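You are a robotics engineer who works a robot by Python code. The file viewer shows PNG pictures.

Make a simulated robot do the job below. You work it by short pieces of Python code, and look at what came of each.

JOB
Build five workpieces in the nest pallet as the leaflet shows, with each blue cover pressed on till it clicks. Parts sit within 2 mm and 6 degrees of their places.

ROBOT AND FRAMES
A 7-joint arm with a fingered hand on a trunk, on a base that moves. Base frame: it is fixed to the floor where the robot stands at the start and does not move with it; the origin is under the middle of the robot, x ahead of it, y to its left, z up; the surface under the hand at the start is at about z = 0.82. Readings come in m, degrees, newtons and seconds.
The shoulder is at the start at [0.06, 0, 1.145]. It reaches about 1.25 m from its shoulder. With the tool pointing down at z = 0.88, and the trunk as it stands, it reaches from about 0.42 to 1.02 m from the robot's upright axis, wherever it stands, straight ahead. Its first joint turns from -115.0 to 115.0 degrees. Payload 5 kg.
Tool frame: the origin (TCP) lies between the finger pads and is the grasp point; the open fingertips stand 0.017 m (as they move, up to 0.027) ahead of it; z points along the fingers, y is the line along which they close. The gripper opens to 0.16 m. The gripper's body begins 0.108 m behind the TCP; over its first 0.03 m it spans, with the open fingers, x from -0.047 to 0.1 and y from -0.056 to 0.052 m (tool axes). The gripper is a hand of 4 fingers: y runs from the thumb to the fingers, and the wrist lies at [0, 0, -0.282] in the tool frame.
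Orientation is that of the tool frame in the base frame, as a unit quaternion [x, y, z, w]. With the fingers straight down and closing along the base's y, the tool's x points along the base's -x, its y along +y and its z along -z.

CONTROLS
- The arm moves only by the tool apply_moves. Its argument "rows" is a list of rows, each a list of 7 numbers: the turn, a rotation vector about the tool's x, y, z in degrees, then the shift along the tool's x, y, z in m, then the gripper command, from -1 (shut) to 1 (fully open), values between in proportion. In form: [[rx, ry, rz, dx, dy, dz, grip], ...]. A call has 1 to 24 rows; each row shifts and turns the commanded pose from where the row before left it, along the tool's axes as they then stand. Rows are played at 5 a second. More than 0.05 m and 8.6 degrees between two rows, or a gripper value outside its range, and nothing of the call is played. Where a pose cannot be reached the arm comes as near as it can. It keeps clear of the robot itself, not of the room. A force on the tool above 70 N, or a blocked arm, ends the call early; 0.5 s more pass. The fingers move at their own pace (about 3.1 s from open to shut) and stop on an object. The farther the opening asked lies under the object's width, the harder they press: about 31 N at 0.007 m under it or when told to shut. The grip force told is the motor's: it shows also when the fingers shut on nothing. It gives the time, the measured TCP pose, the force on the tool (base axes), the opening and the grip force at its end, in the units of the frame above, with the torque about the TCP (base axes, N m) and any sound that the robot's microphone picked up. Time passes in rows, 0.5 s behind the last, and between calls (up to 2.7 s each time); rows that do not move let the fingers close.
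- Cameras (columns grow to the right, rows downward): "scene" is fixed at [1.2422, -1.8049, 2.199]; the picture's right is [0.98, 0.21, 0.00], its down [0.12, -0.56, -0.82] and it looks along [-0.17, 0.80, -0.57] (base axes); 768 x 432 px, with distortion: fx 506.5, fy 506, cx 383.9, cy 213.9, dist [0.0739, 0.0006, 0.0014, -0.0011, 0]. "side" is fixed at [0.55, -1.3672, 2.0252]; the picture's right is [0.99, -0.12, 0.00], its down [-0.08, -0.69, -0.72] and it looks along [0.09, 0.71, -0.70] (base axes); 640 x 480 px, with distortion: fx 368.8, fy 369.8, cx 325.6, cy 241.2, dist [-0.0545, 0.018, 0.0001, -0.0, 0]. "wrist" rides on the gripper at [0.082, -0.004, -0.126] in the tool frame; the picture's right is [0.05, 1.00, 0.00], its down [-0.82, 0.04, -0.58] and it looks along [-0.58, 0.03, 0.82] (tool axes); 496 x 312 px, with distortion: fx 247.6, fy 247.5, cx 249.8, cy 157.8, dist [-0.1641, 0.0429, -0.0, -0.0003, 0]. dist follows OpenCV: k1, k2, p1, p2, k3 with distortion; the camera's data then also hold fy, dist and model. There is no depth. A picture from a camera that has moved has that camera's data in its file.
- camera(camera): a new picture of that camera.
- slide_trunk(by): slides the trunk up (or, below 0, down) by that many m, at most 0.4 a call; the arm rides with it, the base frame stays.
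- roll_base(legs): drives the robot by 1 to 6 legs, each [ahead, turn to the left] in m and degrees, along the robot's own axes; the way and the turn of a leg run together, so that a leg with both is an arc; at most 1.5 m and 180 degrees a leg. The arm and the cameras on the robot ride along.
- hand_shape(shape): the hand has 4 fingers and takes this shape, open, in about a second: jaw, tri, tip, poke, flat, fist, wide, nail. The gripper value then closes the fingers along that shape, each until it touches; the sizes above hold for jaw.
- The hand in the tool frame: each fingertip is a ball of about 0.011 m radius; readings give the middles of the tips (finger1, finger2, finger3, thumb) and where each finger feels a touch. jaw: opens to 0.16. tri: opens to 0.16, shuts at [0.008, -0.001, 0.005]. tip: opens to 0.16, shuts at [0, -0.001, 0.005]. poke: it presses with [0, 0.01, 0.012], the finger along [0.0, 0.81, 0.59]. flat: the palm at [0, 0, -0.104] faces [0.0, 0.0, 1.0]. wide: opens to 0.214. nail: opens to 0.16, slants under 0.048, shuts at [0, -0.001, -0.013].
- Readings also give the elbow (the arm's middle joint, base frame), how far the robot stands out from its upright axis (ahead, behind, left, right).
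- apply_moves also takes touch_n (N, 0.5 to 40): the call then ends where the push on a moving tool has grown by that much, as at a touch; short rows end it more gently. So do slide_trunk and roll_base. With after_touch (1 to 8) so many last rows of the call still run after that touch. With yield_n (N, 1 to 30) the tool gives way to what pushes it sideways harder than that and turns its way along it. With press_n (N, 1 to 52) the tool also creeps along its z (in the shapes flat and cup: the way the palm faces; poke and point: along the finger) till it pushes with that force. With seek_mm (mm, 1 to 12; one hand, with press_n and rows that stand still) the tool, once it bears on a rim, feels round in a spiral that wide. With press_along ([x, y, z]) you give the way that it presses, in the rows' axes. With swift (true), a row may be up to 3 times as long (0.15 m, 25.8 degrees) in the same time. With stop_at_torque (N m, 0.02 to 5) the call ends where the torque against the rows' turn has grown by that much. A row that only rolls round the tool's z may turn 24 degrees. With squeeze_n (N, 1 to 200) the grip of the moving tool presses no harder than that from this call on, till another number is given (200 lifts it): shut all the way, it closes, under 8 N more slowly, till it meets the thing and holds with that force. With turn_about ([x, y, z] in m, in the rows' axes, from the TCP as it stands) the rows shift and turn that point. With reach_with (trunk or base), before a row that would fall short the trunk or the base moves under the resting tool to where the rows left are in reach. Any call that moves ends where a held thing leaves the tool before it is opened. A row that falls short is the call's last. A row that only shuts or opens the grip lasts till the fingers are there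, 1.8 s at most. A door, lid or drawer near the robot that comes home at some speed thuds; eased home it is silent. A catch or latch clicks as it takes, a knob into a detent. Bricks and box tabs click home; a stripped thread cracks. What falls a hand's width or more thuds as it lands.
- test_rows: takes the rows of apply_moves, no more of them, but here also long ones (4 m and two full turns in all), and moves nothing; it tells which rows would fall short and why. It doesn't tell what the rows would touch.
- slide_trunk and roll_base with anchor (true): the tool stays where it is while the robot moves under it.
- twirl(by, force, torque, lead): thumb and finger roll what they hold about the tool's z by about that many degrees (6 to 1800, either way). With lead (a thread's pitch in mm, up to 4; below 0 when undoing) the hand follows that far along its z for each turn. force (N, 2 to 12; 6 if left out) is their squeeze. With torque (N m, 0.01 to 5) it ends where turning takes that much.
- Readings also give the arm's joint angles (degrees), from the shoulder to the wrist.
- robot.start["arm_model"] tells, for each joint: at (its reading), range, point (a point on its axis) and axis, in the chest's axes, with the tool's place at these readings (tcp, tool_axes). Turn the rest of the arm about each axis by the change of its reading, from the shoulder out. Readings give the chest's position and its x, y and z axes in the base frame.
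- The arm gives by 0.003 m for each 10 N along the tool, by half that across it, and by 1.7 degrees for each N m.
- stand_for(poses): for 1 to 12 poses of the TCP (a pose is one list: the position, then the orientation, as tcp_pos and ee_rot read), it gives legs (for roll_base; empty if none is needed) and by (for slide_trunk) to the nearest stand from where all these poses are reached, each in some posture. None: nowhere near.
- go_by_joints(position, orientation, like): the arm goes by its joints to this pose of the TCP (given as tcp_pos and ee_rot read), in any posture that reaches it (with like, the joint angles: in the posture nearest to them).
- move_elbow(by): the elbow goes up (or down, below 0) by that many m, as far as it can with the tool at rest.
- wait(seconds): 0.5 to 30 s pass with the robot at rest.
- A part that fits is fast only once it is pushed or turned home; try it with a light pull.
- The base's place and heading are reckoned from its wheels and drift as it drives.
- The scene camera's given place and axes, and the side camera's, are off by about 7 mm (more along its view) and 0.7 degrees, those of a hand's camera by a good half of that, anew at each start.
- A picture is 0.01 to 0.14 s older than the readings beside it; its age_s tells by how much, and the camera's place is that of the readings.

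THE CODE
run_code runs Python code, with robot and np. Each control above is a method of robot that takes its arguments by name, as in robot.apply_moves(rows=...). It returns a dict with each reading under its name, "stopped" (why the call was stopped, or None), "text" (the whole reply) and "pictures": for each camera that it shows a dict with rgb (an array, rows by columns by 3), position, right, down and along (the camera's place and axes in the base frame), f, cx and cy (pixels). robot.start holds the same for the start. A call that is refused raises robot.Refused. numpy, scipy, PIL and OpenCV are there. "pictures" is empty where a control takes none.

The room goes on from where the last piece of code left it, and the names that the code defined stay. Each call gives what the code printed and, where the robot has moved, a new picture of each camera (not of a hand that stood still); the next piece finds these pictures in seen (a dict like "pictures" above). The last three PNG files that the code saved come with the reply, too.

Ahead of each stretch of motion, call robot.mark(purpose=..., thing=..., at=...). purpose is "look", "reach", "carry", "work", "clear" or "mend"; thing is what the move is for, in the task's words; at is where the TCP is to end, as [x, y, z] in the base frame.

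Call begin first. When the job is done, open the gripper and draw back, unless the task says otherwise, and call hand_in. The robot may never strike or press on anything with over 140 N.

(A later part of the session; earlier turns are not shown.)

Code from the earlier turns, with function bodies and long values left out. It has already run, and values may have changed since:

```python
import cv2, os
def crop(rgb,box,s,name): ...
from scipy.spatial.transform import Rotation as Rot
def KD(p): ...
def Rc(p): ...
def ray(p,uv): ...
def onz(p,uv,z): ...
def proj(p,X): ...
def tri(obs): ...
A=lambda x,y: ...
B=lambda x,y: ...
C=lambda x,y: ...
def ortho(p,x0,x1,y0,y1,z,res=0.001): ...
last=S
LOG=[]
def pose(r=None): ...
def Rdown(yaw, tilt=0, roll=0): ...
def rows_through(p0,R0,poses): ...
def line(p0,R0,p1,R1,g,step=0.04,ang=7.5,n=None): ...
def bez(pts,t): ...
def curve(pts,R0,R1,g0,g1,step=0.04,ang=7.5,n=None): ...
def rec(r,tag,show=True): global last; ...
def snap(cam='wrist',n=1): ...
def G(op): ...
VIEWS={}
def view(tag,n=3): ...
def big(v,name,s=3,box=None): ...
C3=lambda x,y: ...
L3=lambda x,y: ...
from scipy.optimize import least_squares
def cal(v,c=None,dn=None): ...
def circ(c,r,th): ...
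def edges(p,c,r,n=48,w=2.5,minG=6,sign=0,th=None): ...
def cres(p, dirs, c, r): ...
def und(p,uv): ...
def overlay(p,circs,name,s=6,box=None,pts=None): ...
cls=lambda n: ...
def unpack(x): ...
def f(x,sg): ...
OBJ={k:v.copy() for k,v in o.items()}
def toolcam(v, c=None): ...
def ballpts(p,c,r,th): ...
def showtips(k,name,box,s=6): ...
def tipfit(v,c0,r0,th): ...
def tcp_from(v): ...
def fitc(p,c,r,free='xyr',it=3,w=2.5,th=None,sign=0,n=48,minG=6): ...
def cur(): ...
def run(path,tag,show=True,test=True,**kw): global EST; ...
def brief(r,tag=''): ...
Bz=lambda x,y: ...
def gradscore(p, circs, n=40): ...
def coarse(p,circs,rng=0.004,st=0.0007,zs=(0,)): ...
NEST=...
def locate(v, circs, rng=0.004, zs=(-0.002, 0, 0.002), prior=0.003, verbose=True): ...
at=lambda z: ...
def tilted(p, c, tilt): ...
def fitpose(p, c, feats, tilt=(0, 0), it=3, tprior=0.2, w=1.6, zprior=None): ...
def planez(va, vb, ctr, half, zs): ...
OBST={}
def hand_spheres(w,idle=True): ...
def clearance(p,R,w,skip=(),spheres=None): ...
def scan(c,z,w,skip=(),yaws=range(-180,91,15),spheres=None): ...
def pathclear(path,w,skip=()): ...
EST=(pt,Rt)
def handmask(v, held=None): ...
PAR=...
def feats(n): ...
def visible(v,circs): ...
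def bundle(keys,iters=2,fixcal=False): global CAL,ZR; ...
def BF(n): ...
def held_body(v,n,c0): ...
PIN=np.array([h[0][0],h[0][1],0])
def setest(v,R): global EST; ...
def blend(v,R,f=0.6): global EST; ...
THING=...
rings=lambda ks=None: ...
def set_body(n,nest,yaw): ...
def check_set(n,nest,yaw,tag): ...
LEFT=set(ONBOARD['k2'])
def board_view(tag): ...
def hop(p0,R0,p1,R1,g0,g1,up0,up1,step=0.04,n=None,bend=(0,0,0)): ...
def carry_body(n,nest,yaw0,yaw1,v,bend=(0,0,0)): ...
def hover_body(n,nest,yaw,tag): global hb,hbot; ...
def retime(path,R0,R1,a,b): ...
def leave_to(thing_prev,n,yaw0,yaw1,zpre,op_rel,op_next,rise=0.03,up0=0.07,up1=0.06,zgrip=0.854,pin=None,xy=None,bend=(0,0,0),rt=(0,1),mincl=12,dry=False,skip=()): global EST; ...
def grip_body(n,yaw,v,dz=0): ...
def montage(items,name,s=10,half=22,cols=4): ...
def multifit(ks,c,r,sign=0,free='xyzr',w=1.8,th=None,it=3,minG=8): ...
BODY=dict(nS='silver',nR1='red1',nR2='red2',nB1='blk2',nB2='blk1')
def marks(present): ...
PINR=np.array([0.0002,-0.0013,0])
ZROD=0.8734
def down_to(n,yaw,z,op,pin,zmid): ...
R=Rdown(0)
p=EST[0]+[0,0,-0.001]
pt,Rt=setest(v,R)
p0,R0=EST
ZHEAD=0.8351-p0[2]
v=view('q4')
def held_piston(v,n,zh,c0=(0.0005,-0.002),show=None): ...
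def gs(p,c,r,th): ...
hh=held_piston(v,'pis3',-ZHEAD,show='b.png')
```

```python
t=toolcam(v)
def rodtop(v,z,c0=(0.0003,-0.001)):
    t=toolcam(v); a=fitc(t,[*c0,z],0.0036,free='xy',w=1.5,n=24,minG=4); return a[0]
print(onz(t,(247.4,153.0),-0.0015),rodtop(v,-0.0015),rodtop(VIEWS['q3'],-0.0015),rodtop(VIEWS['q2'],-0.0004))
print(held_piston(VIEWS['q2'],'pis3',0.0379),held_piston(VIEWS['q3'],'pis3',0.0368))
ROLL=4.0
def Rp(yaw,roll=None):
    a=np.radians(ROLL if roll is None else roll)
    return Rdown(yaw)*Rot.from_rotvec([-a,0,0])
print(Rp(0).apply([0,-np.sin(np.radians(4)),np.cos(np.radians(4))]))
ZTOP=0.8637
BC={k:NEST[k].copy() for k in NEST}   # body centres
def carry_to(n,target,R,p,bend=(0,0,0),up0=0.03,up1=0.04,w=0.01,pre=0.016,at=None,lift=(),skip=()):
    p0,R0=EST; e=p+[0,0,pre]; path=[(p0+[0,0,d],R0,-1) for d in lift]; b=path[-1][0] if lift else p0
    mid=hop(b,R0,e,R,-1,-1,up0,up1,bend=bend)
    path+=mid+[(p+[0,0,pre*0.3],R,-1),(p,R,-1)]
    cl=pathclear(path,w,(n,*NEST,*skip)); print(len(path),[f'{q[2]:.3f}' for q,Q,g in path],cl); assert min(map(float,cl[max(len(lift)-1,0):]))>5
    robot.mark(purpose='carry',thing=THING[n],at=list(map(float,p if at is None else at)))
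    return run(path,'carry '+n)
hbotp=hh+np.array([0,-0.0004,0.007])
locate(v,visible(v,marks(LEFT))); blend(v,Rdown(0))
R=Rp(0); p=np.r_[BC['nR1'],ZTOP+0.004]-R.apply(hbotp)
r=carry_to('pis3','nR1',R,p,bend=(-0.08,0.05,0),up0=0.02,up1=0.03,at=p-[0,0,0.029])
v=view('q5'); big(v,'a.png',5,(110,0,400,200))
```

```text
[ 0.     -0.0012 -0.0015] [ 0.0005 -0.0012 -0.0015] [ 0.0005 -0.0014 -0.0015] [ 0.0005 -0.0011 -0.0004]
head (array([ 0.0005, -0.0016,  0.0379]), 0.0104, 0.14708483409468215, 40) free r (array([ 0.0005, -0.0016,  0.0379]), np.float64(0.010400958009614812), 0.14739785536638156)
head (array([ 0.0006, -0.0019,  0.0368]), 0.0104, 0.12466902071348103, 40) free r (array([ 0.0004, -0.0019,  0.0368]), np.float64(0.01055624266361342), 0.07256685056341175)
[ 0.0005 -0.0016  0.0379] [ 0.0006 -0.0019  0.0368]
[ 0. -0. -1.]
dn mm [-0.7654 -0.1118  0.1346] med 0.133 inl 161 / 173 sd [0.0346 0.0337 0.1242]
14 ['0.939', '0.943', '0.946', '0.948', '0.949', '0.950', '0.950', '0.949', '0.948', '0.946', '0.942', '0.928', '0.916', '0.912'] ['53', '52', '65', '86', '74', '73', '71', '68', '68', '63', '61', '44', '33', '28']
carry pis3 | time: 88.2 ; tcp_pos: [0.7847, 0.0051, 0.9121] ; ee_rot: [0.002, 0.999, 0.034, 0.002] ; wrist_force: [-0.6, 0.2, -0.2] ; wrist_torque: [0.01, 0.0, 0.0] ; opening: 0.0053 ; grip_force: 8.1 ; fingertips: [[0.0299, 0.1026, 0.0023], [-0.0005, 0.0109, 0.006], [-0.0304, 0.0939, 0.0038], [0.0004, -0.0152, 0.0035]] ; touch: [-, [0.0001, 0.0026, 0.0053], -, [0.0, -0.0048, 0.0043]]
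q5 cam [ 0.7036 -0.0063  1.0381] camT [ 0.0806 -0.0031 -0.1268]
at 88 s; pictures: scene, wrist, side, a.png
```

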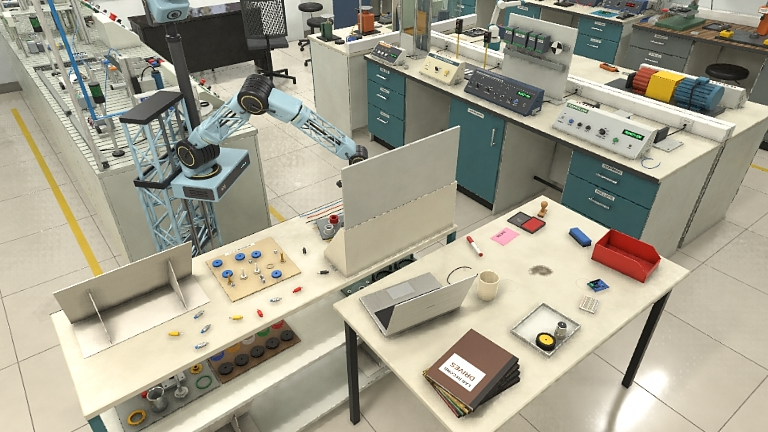

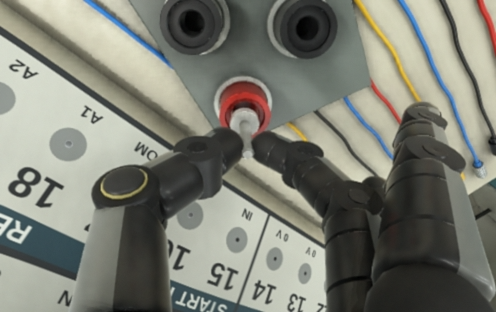

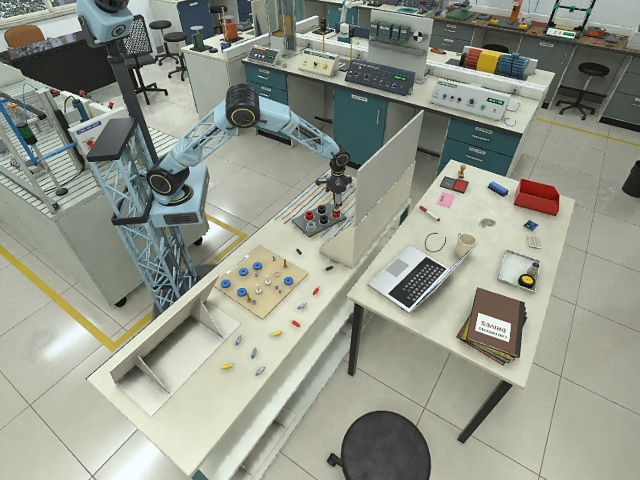

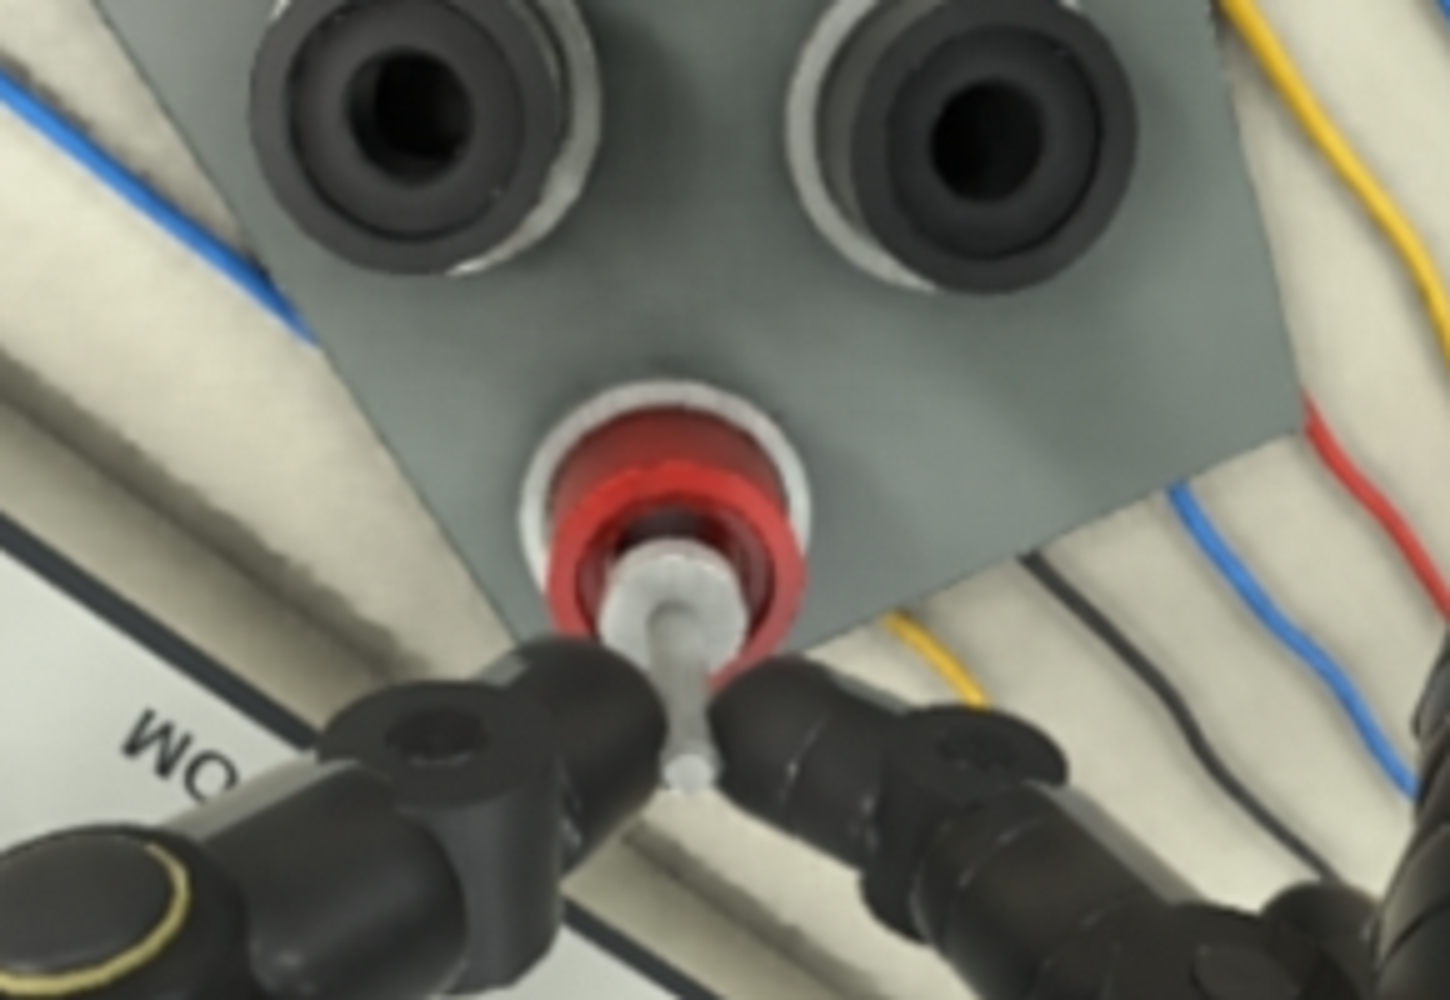

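```python
v=VIEWS['q5']; v['held']=[(hh,0.0104),(hbotp,0.0104),(np.array([0,-0.001,-0.002]),0.004)]
locate(v,visible(v,rings()))
SEEN=dict(nS=['p5','k3','k4','k7','k8'],nB1=['r3','r4','r7','r8','q5'],nR1=['k7','k8','q5'],nR2=['k7','k8'],nB2=['q5'])
for k,ks in SEEN.items():
    print(k,NEST[k],multifit(ks,[*NEST[k],ZTOP],PAR['r_body'],free='xyz',w=1.6),multifit(ks,[*NEST[k],ZTOP],PAR['r_body'],free='xy',w=1.6))
def bore_seen(v,k,n):
    p=cal(v); m=handmask(v); c=np.r_[BC[k],ZTOP]; F=[(0,PAR['r_body'],0),(0,0.0157,-1)]
    for it in range(3):
        O=[]
        for dz,r,s in F:
            E=edges(p,c+[0,0,dz],r,n=72,w=1.5 if it==0 else 1.1,sign=s,minG=6)
            if len(E): E=E[m[np.int32(E[:,1]),np.int32(E[:,0])]==0]
            if len(E)>2: O.append((und(p,E),dz,r,E))
        s=least_squares(lambda x:np.concatenate([cres(p,D,[*x,ZTOP+dz],r) for D,dz,r,E in O]),c[:2],x_scale=1e-3,loss='cauchy',f_scale=0.25); c=np.r_[s.x,ZTOP]
    print('body',k,c,'res',np.median(np.abs(s.fun)).round(3),len(s.fun),'nest',NEST[k]); return c[:2],np.concatenate([o[3] for o in O])
c,E=bore_seen(v,'nR1','red1')
hh=held_piston(v,'pis3',hh[2],c0=hh[:2]); tp=rodtop(v,-0.0015); pt,Rt=setest(v,Rp(0))
ax=(hh-tp)/np.linalg.norm(hh-tp); hbotp=hh+ax*0.007; print('axis',Rt.apply(ax),'bottom',pt+Rt.apply(hbotp))
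p=cal(v); overlay(p,[([*c,ZTOP],PAR['r_body']),([*c,ZTOP],0.0157),([*c,ZTOP-0.00475],0.01085),(pt+Rt.apply(hh),0.0104),(pt+Rt.apply(hbotp),0.0104)],'a.png',14,(205,70,290,165),pts=E)
```

```text
dn mm [-0.6734 -1.0207 -0.052 ] med 0.148 inl 76 / 86 sd [0.0848 0.0417 0.3514]
nS [ 0.6533 -0.0708] (array([ 0.6532, -0.071 ,  0.8641]), 0.01987, 0.199, 169) (array([ 0.6533, -0.0712,  0.8637]), 0.01987, 0.231, 169)
nB1 [ 0.7195 -0.0333] (array([ 0.7193, -0.0337,  0.864 ]), 0.01987, 0.218, 149) (array([ 0.7195, -0.0338,  0.8637]), 0.01987, 0.205, 149)
nR1 [0.7854 0.0042] (array([0.7853, 0.0046, 0.8643]), 0.01987, 0.199, 96) (array([0.7858, 0.0045, 0.8637]), 0.01987, 0.271, 94)
nR2 [0.6528 0.0072] (array([0.6528, 0.0069, 0.8639]), 0.01987, 0.127, 72) (array([0.6528, 0.0068, 0.8637]), 0.01987, 0.144, 71)
nB2 [0.7188 0.0447] (array([0.7188, 0.0445, 0.8643]), 0.01987, 0.068, 30) (array([0.7189, 0.0446, 0.8637]), 0.01987, 0.124, 30)
body nR1 [0.7854 0.0045 0.8637] res 0.226 46 nest [0.7854 0.0042]
head (array([ 0.0029, -0.004 ,  0.0368]), 0.0104, 0.14666583736235617, 37) free r (array([ 0.0032, -0.004 ,  0.0368]), np.float64(0.010108878392881665), 0.11161377457456136)
tcp [0.7856 0.0049 0.913 ] miss mm [ 0.5122 -0.0874  1.3798] rot err [-0.171  -0.3024 -0.1   ]
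axis [-0.0578 -0.008  -0.9983] bottom [0.7825 0.0033 0.8691]
at 88 s; pictures: a.png
```

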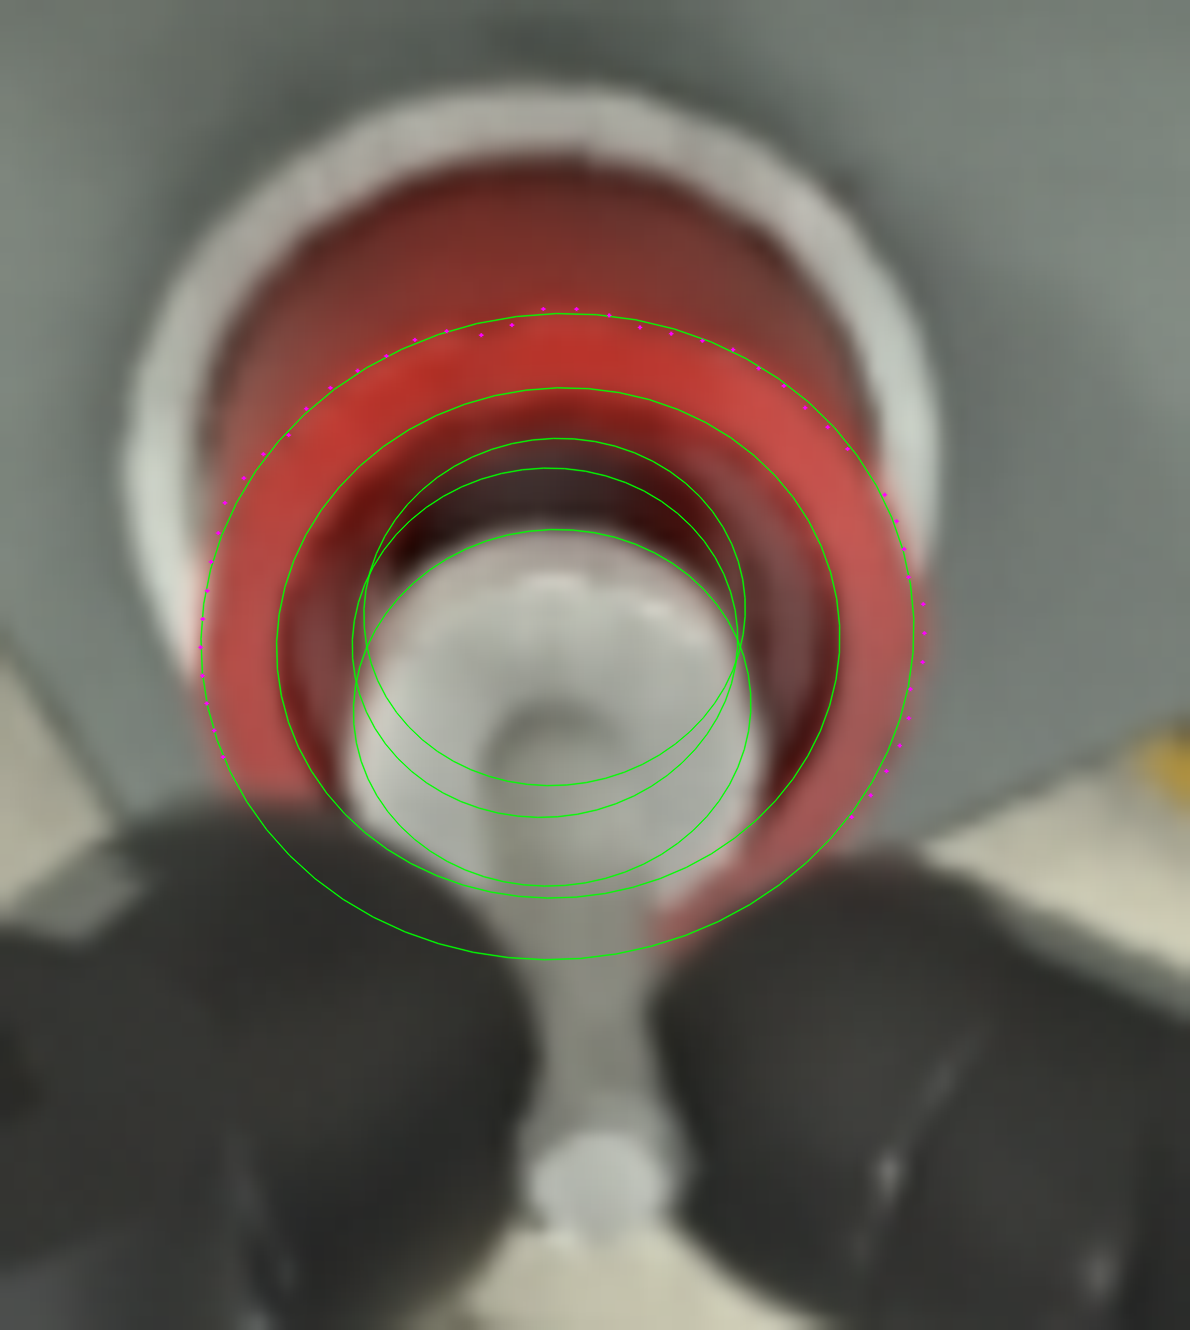

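```python
ZTOP=0.8640
BC=dict(nS=np.array([0.6532,-0.0710]),nB1=np.array([0.7193,-0.0337]),nR1=np.array([0.7854,0.0045]),nR2=np.array([0.6528,0.0069]),nB2=np.array([0.7188,0.0445]))
COVERED=set()
def pmarks():
    return rings()+[([*BC[k],ZTOP],PAR['r_body'],0) for k in BC if k not in COVERED]
def locate(v,circs,rng=0.004,zs=(-0.002,0,0.002),prior=0.003,verbose=True):
    v['dn']=np.zeros(3); p=cal(v); m=handmask(v)
    dn=-coarse(p,[(c,r) for c,r,s in circs],rng=rng,st=0.0008,zs=zs)
    for it in range(3):
        p=cal(v,dn=dn); Ds=[]
        for c,r,s in circs:
            E=edges(p,c,r,n=60,w=1.6 if it==0 else 1.1,sign=s,minG=8)
            if len(E): E=E[m[np.int32(E[:,1]).clip(0,311),np.int32(E[:,0]).clip(0,495)]==0]
            if len(E)>=4: Ds.append((und(p,E),np.array(c,float),r))
        f=lambda x:np.r_[np.concatenate([cres(cal(v,dn=x),D,c,r) for D,c,r in Ds]),x/prior*0.25]
        s=least_squares(f,dn,x_scale=1e-3,loss='cauchy',f_scale=0.2); dn=s.x
    v['dn']=dn; res=s.fun[:-3]
    cov=np.linalg.inv(s.jac.T@s.jac)*0.2**2
    if verbose: print('dn mm',dn*1e3,'med',np.median(np.abs(res)).round(3),'inl',(np.abs(res)<0.4).sum(),'/',len(res),'sd',np.sqrt(np.diag(cov))*1e3)
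    return dn
def piston_sil(v,n,zh,c0=(0.0005,-0.004)):
    # silhouette of the head: its lower near edge, 6 mm under its top
    t=toolcam(v); rh=0.0104 if n.startswith('pis') else 0.0076; z=zh+0.006
    th=np.radians(np.linspace(-85,85,36))
    best=max(((gs(t,[c0[0]+dx,c0[1]+dy,z],rh,th),dx,dy) for dx in np.arange(-0.0015,0.0031,0.0005) for dy in np.arange(-0.003,0.0031,0.0005)))
    b=fitc(t,[c0[0]+best[1],c0[1]+best[2],z],rh,free='xyr',w=1.3,th=th); a=fitc(t,b[0],rh,free='xy',w=1.3,th=th)
    print('head sil',a[:4],'free r',b[:3]); return (a[0]+b[0])/2+[0,-0.0001,0.001],a[4]
def hover_piston(n,k,R,v,zh):
    global hbotp
    v['held']=[(hbotp-[0,0,0.007],0.0108),(hbotp,0.0108),(np.array([0,-0.001,-0.002]),0.004)]
    locate(v,visible(v,pmarks())); c,E=bore_seen(v,k,BODY[k])
    hbotp,E2=piston_sil(v,n,zh); tp=rodtop(v,zh-0.0383); pt,Rt=setest(v,R)
    ax=(hbotp-tp)/np.linalg.norm(hbotp-tp); b=pt+Rt.apply(hbotp); print('top',tp,'axis',Rt.apply(ax),'bottom',b,'off mm',(b[:2]-c)*1e3)
    rh=0.0104 if n.startswith('pis') else 0.0076
    p=cal(v); overlay(p,[([*c,ZTOP],PAR['r_body']),([*c,ZTOP-0.00475],rh+0.0005),(b+[0,0,0.001],rh)],'a.png',12,(205,70,290,165),pts=np.r_[E,E2])
    return c,b
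hbotp=np.array([0.0006,-0.0045,0.0438])
c,b=hover_piston('pis3','nR1',Rp(0),VIEWS['q5'],0.0368)
def insert(c,b,zs,tag,touch=2.5,**kw):
    pt,R=EST
    return run([(pt+np.r_[c-b[:2],z-b[2]],R,-1) for z in zs],tag,touch_n=touch,**kw)
ZBORE=0.8385
PZS=(0.8660,0.863,0.8605,0.858,0.8555,0.852,0.848,0.844,0.841,0.8395,0.8385)
if np.linalg.norm(b[:2]-c)<0.002:
    r=insert(c,b,PZS,'insert pis3')
    v=view('q6'); locate(v,visible(v,pmarks())); pt,Rt=setest(v,Rp(0)); print('bottom z',(pt+Rt.apply(hbotp))); big(v,'b.png',8,(170,70,330,190))
```

```text
dn mm [-0.6786 -1.0118 -0.2492] med 0.125 inl 188 / 211 sd [0.0356 0.0233 0.1034]
body nR1 [0.7852 0.0045 0.864 ] res 0.222 46 nest [0.7854 0.0042]
head sil (array([ 0.0004, -0.0039,  0.0428]), 0.0104, 0.09291782678966115, 36) free r (array([ 0.0004, -0.0039,  0.0428]), np.float64(0.01039159289515892), 0.0885896271759922)
tcp [0.7856 0.005  0.9128] miss mm [-0.0051  0.0089 -0.1972] rot err [-0.171  -0.3024 -0.1   ]
top [ 0.0005 -0.0012 -0.0015] axis [ 0.0075  0.0034 -1.    ] bottom [0.7855 0.0038 0.8689] off mm [ 0.2312 -0.6364]
insert pis3 | time: 90.6 ; tcp_pos: [0.7844, 0.0051, 0.8827] ; ee_rot: [0.002, 0.999, 0.034, 0.002] ; wrist_force: [-0.2, 0.6, 0.5] ; wrist_torque: [0.0, -0.01, 0.03] ; opening: 0.0057 ; grip_force: 8.1 ; fingertips: [[0.0299, 0.1026, 0.0023], [-0.0005, 0.0109, 0.006], [-0.0304, 0.0939, 0.0038], [0.0004, -0.0152, 0.0035]] ; touch: [-, [-0.0002, 0.0034, 0.004], -, [0.0005, -0.0047, 0.0048]]
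q6 cam [ 0.7039 -0.0089  1.0081] camT [ 0.08   -0.0058 -0.1264]
dn mm [-0.3284  0.9915 -0.1361] med 0.153 inl 162 / 191 sd [0.0298 0.0255 0.0758]
tcp [0.7862 0.0046 0.8829] miss mm [ 0.8355 -1.0243  0.464 ] rot err [-0.0945 -0.2842 -0.0711]
bottom z [0.786  0.0035 0.839 ]
at 91 s; pictures: scene, wrist, side, a.png, b.png
```

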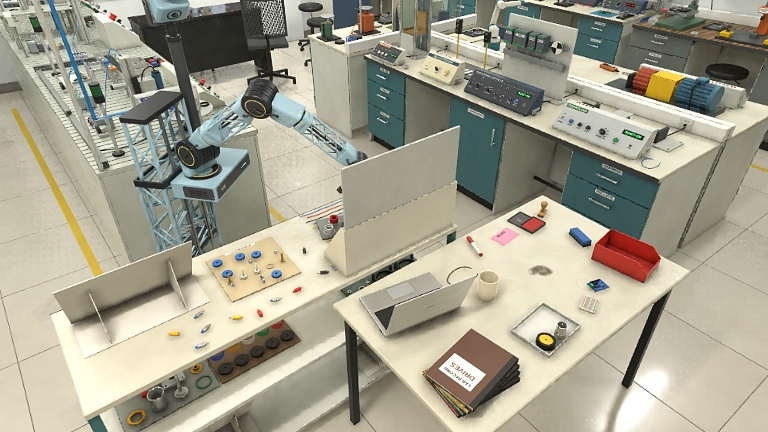

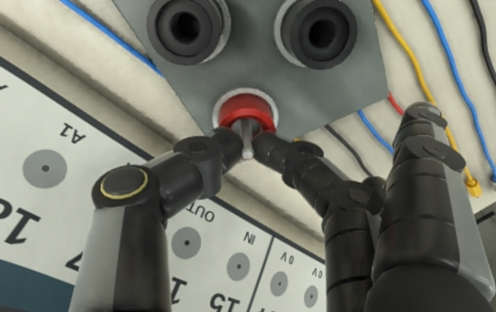

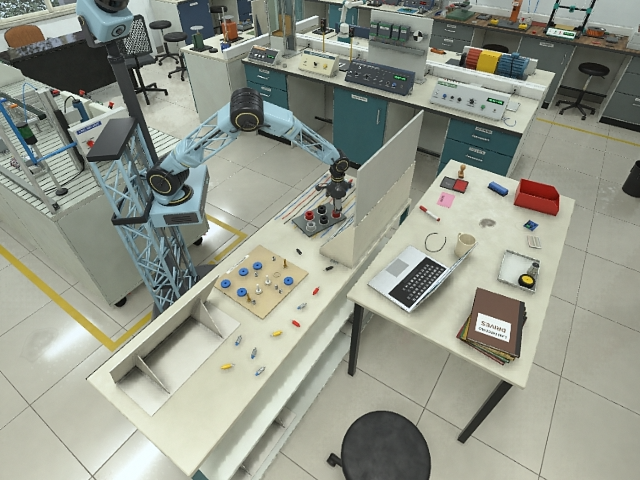

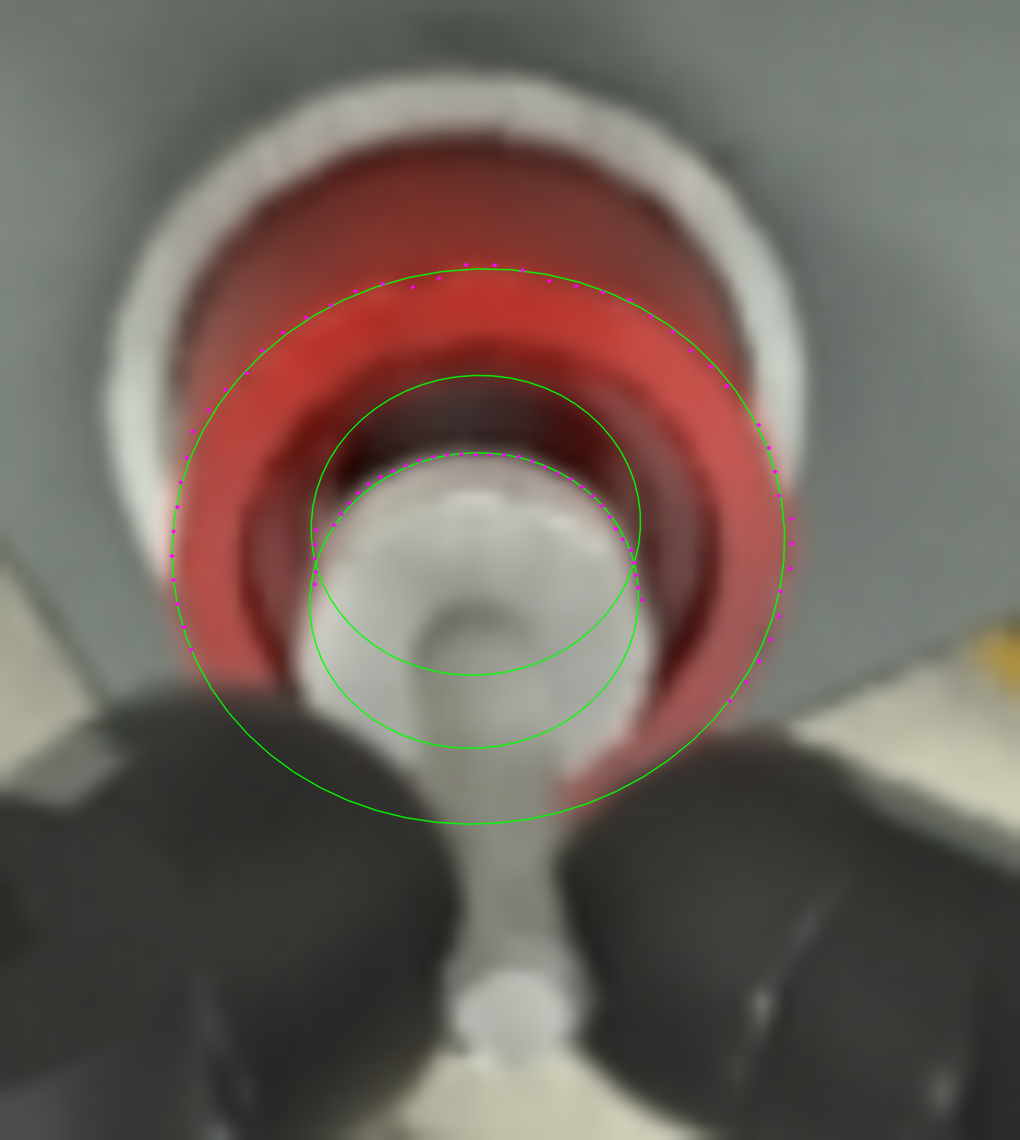

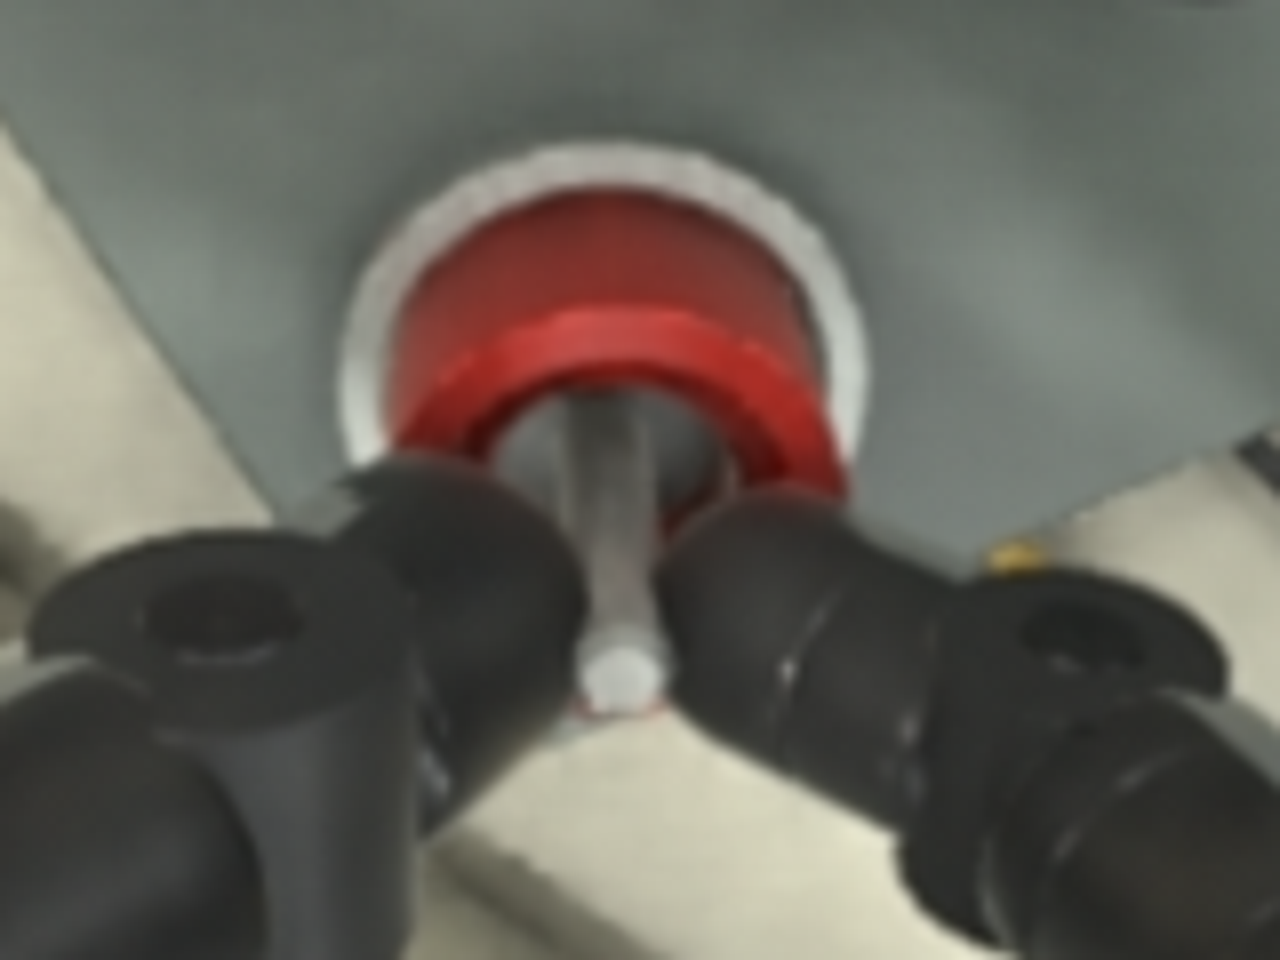

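```python
def leave_to(thing_prev,n,R,zpre,op_rel,op_next,rise=0.03,up0=0.04,up1=0.04,zgrip=0.854,pin=None,xy=None,bend=(0,0,0),rt=(0,1),mincl=10,dry=False,skip=(),release=True,zcmd=True):
    global EST
    pt=EST[0].copy()
    if zcmd and not last['stopped'] and 'goal' in last: pt[2]=min(pt[2],last['goal'][0][2])
    R0=EST[1]; pin=PIN if pin is None else pin
    p=np.r_[OBJ[n] if xy is None else xy,zpre]-R.apply(pin); g=G(op_rel); up=pt+[0,0,rise]
    path1=([(pt,R0,g)] if release else [])+[(pt+[0,0,min(0.012,rise/2)],R0,g),(up,R0,g)]
    path2=hop(up,R0,p,R,g,G(op_next),up0,up1,bend=bend)
    nn=max(len(path2),int(np.ceil(np.degrees((R0.inv()*R).magnitude())/8.2/(rt[1]-rt[0]))))
    path2=retime(hop(up,R0,p,R,g,G(op_next),up0,up1,bend=bend,n=nn),R0,R,*rt)
    cl=pathclear(path2,op_next,(*NEST,*skip)); print(len(path2),cl); assert min(map(float,cl))>mincl
    rows=rows_through(pt,R0,path1+path2); t=robot.test_rows(rows=rows[:24])
    if 'every row is in reach' not in t['text']: print(t['text']); raise RuntimeError
    if dry: return
    EST=(pt,R0)
    robot.mark(purpose='clear',thing=thing_prev,at=list(map(float,up)))
    run(path1,'release',test=False,show=False)
    view(f'after{len(LOG)}',2)
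    robot.mark(purpose='reach',thing=THING[n],at=[*map(float,p[:2]),zgrip])
    return run(path2,'above '+n,test=False)
def placed_rod(n,k): OBST[n]=[(BC[k],0.004,0.885)]
placed_rod('pis3','nR1')
blend(VIEWS['q6'],Rp(0))
PINR=np.array([0.0004,-0.0016,0.004])
r=leave_to('silver piston','pis2',Rp(0),0.901,0.018,0.020,zgrip=0.872,pin=PINR,bend=(-0.08,0.05,0))
va=VIEWS[[k for k in VIEWS if k.startswith('after')][-1]]; locate(va,visible(va,pmarks())); 
print(fitc(cal(va),[*BC['nR1'],0.884],0.0036,free='xz',w=2,n=24,minG=4)[:4]); big(va,'b.png',8,(170,70,330,190))
v=board_view('q7'); setest(v,Rp(0)); big(v,'a.png',5,(110,20,400,220))
```

```text
14 ['36', '54', '62', '61', '65', '71', '72', '82', '65', '48', '48', '55', '33', '19']
after37 cam [ 0.7029 -0.0074  1.0364] camT [ 0.0806 -0.0044 -0.1271]
above pis2 | time: 96.0 ; tcp_pos: [0.4397, -0.3729, 0.904] ; ee_rot: [0.0, 0.999, 0.035, 0.0] ; wrist_force: [0.1, -0.1, -0.1] ; wrist_torque: [-0.04, 0.04, -0.03] ; opening: 0.02 ; grip_force: 0.1 ; fingertips: [[0.0298, 0.1221, -0.0119], [0.0002, 0.0201, 0.0056], [-0.0305, 0.1241, -0.0155], [0.0003, -0.0227, 0.0041]]
dn mm [-0.3428 -0.041  -0.1838] med 0.154 inl 184 / 225 sd [0.0361 0.0292 0.1055]
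(array([0.7838, 0.0045, 0.886 ]), 0.0036, 0.22695664711984195, 23)
q7 cam [ 0.3603 -0.3853  1.0293] camT [ 0.0794 -0.0036 -0.1259]
dn mm [-0.6237  0.3774 -0.1173] med 0.136 inl 287 / 320 sd [0.0314 0.0253 0.0618]
tcp [ 0.4417 -0.372   0.9038] miss mm [-0.0627  1.2471 -1.2824] rot err [ 0.0325 -0.0304  0.0252]
at 96 s; pictures: scene, wrist, side, b.png, a.png
```

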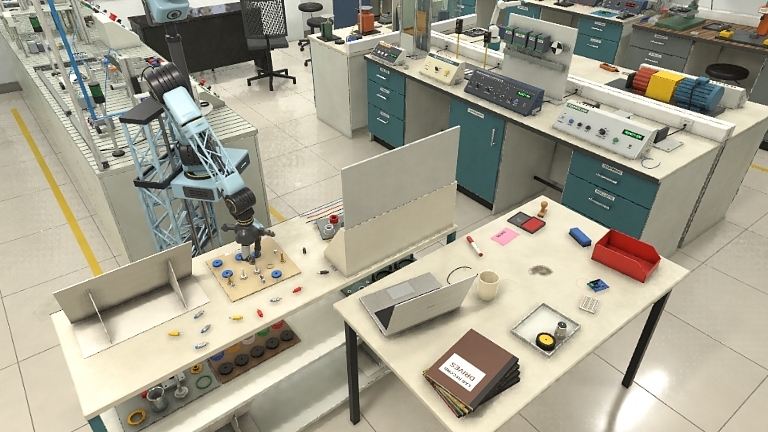

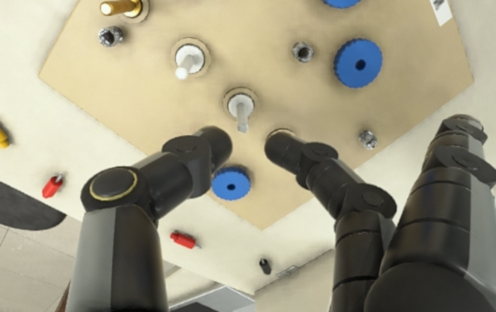

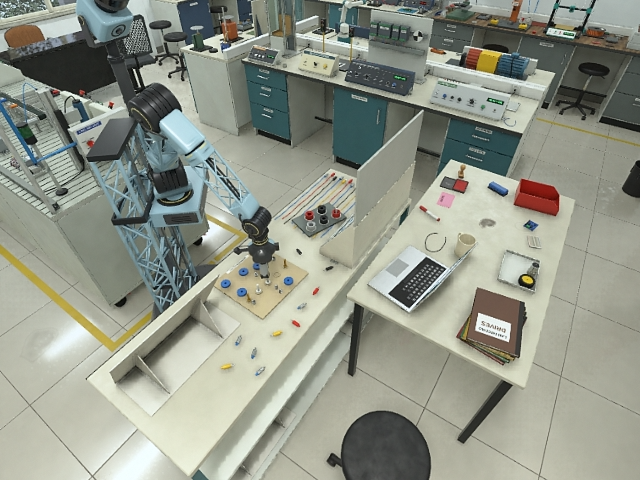

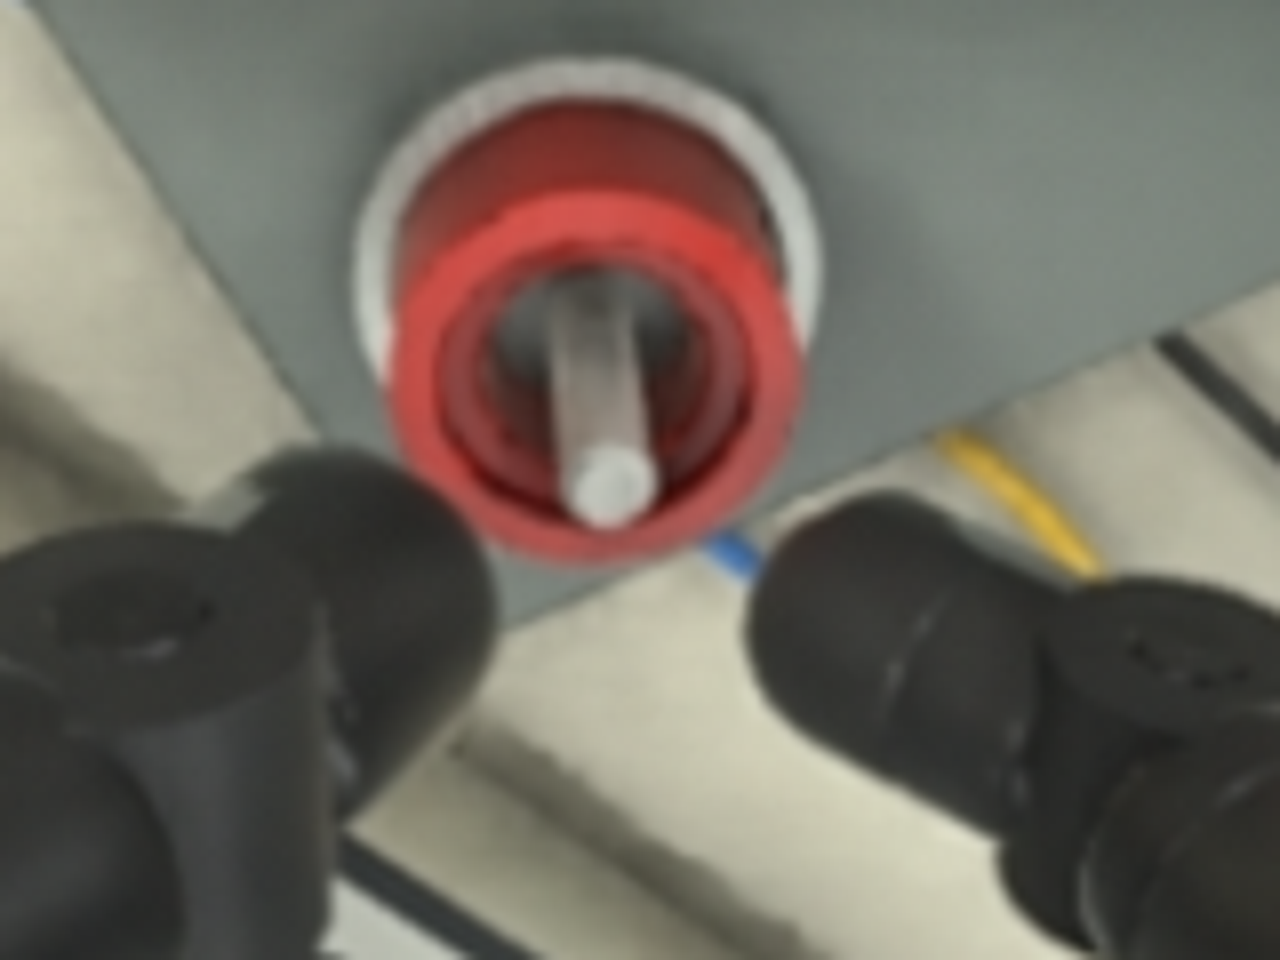

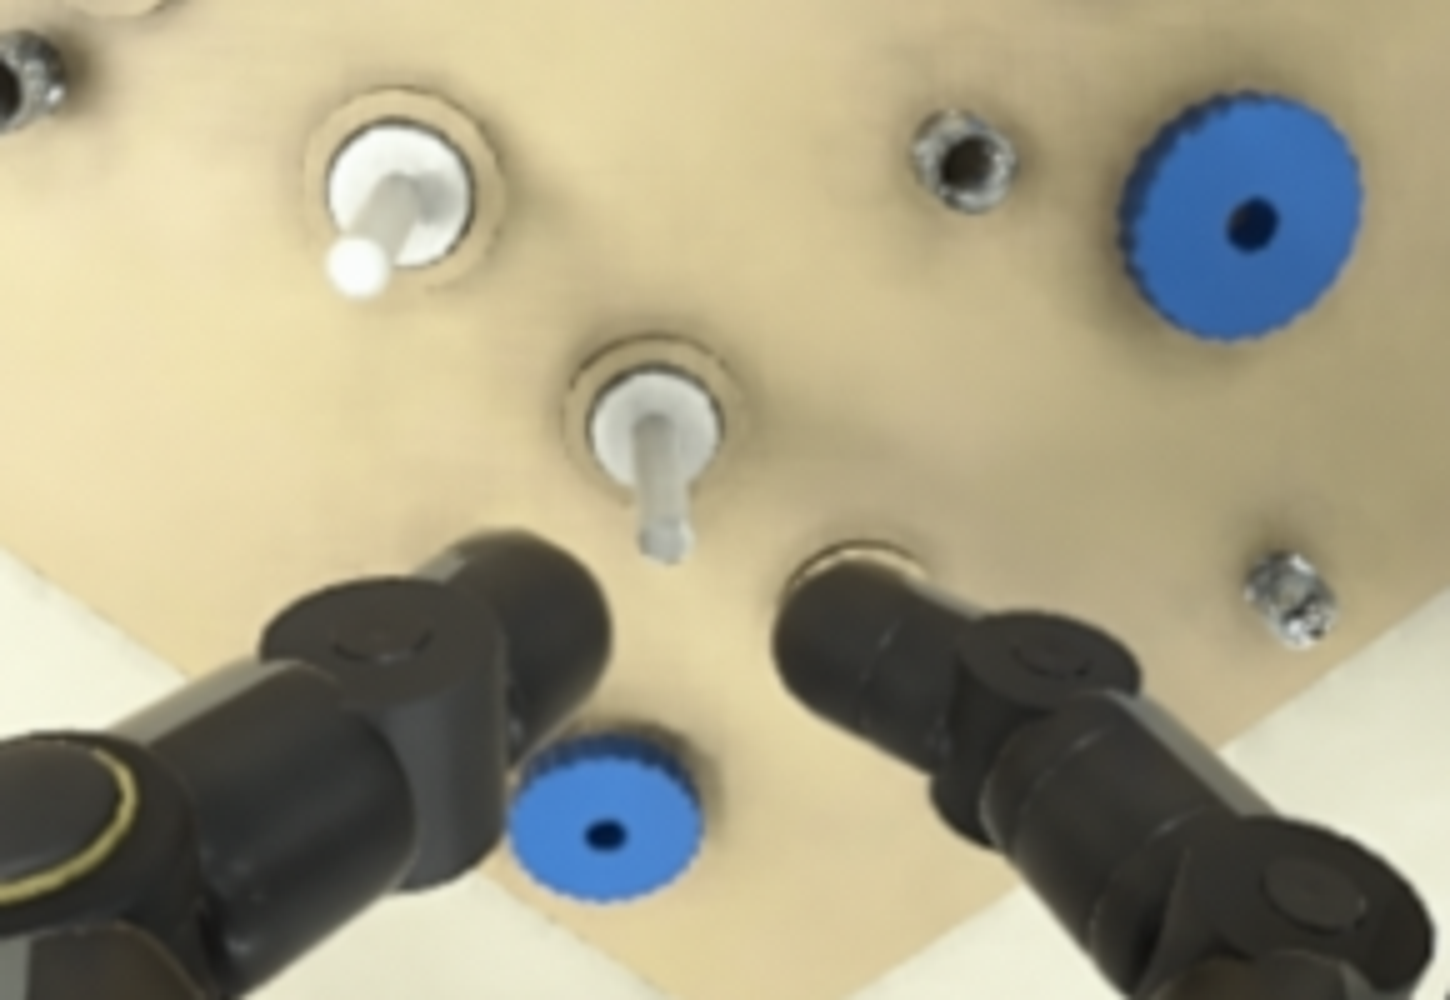

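```python
def pick_piston(n,R,tag):
    global ZH,hbotp
    pt=EST[0]; p=np.r_[OBJ[n],0.8720-0.004]-R.apply(PINR)
    r=run(curve([pt,[p[0],p[1],0.895],p],R,R,G(0.02),G(0.02),n=3)+[(p,R,-1)],'grip '+n,squeeze_n=8)
    LEFT.discard(n); v=board_view(tag); pt,Rt=setest(v,R)
    hd=Rt.inv().apply(np.r_[OBJ[n],0.8351]-pt); ZH=hd[2]; hbotp=Rt.inv().apply(np.r_[OBJ[n],0.8281]-pt)
    print('head in tool',hd,'rod top',rodtop(v,ZH-0.0383)); big(v,'b.png',8,(170,80,330,190))
    assert 0.003<r['opening']<0.009
    return v
def carry_piston(n,k,R,v,bend):
    blend(v,R); p=np.r_[BC[k],ZTOP+0.004]-R.apply(hbotp)
    return carry_to(n,k,R,p,bend=bend,up0=0.03,up1=0.035,at=p-[0,0,0.029],lift=(0.005,0.017,0.045))
v=pick_piston('pis2',Rp(0),'q8')
r=carry_piston('pis2','nS',Rp(0),v,(0,0,0))
v=view('q9'); c,b=hover_piston('pis2','nS',Rp(0),v,ZH)
```

```text
grip pis2 | time: 98.5 ; tcp_pos: [0.4411, -0.3735, 0.8718] ; ee_rot: [0.001, 0.999, 0.035, 0.0] ; wrist_force: [-0.2, -1.1, -0.8] ; wrist_torque: [0.0, 0.04, -0.04] ; opening: 0.005 ; grip_force: 7.8 ; fingertips: [[0.0303, 0.1103, -0.0047], [-0.0004, 0.0126, 0.0058], [-0.0293, 0.1116, -0.0051], [-0.0003, -0.0141, 0.0038]] ; touch: [-, [0.0016, 0.0052, 0.0049], -, [0.0, -0.003, 0.0051]]
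q8 cam [ 0.3597 -0.3862  0.9972] camT [ 0.0814 -0.0041 -0.126 ]
dn mm [ 0.4415  0.218  -0.7175] med 0.138 inl 228 / 269 sd [0.0284 0.0257 0.0491]
tcp [ 0.4422 -0.3735  0.8711] miss mm [ 0.4316 -0.2488 -1.0076] rot err [-0.1498 -0.041  -0.001 ]
head in tool [ 0.0009 -0.0035  0.0358] rod top [ 0.0002  0.0001 -0.0025]
15 ['0.876', '0.888', '0.916', '0.931', '0.937', '0.941', '0.944', '0.946', '0.947', '0.947', '0.945', '0.941', '0.927', '0.916', '0.911'] ['26', '29', '42', '63', '57', '50', '54', '73', '82', '74', '73', '62', '44', '33', '28']
carry pis2 | time: 102.0 ; tcp_pos: [0.6515, -0.0719, 0.9132] ; ee_rot: [0.001, 0.999, 0.035, 0.0] ; wrist_force: [0.4, 0.7, -0.3] ; wrist_torque: [0.04, -0.01, -0.03] ; opening: 0.0051 ; grip_force: 7.4 ; fingertips: [[0.0299, 0.0954, 0.0054], [-0.0004, 0.0126, 0.0058], [-0.0299, 0.0947, 0.004], [-0.0001, -0.0131, 0.0033]] ; touch: [-, [0.0009, 0.005, 0.0051], -, [-0.0003, -0.0032, 0.0049]]
q9 cam [ 0.5719 -0.0829  1.0383] camT [ 0.0796 -0.0024 -0.1256]
dn mm [ 0.0607  0.3164 -0.8814] med 0.198 inl 158 / 198 sd [0.0574 0.0407 0.1301]
body nS [ 0.653  -0.0711  0.864 ] res 0.157 45 nest [ 0.6533 -0.0708]
head sil (array([ 0.0006, -0.0036,  0.0418]), 0.0104, 0.07172699617837935, 36) free r (array([ 0.0005, -0.0036,  0.0418]), np.float64(0.010468022830595024), 0.06528713908645617)
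tcp [ 0.6538 -0.0701  0.9119] miss mm [-0.2232 -0.0675  0.8978] rot err [-0.1397  0.0556 -0.0013]
top [-0.0001  0.     -0.0025] axis [-0.0163 -0.0147 -0.9998] bottom [ 0.6532 -0.0709  0.8689] off mm [0.1714 0.1541]
at 102 s; pictures: scene, wrist, side, b.png, a.png
```

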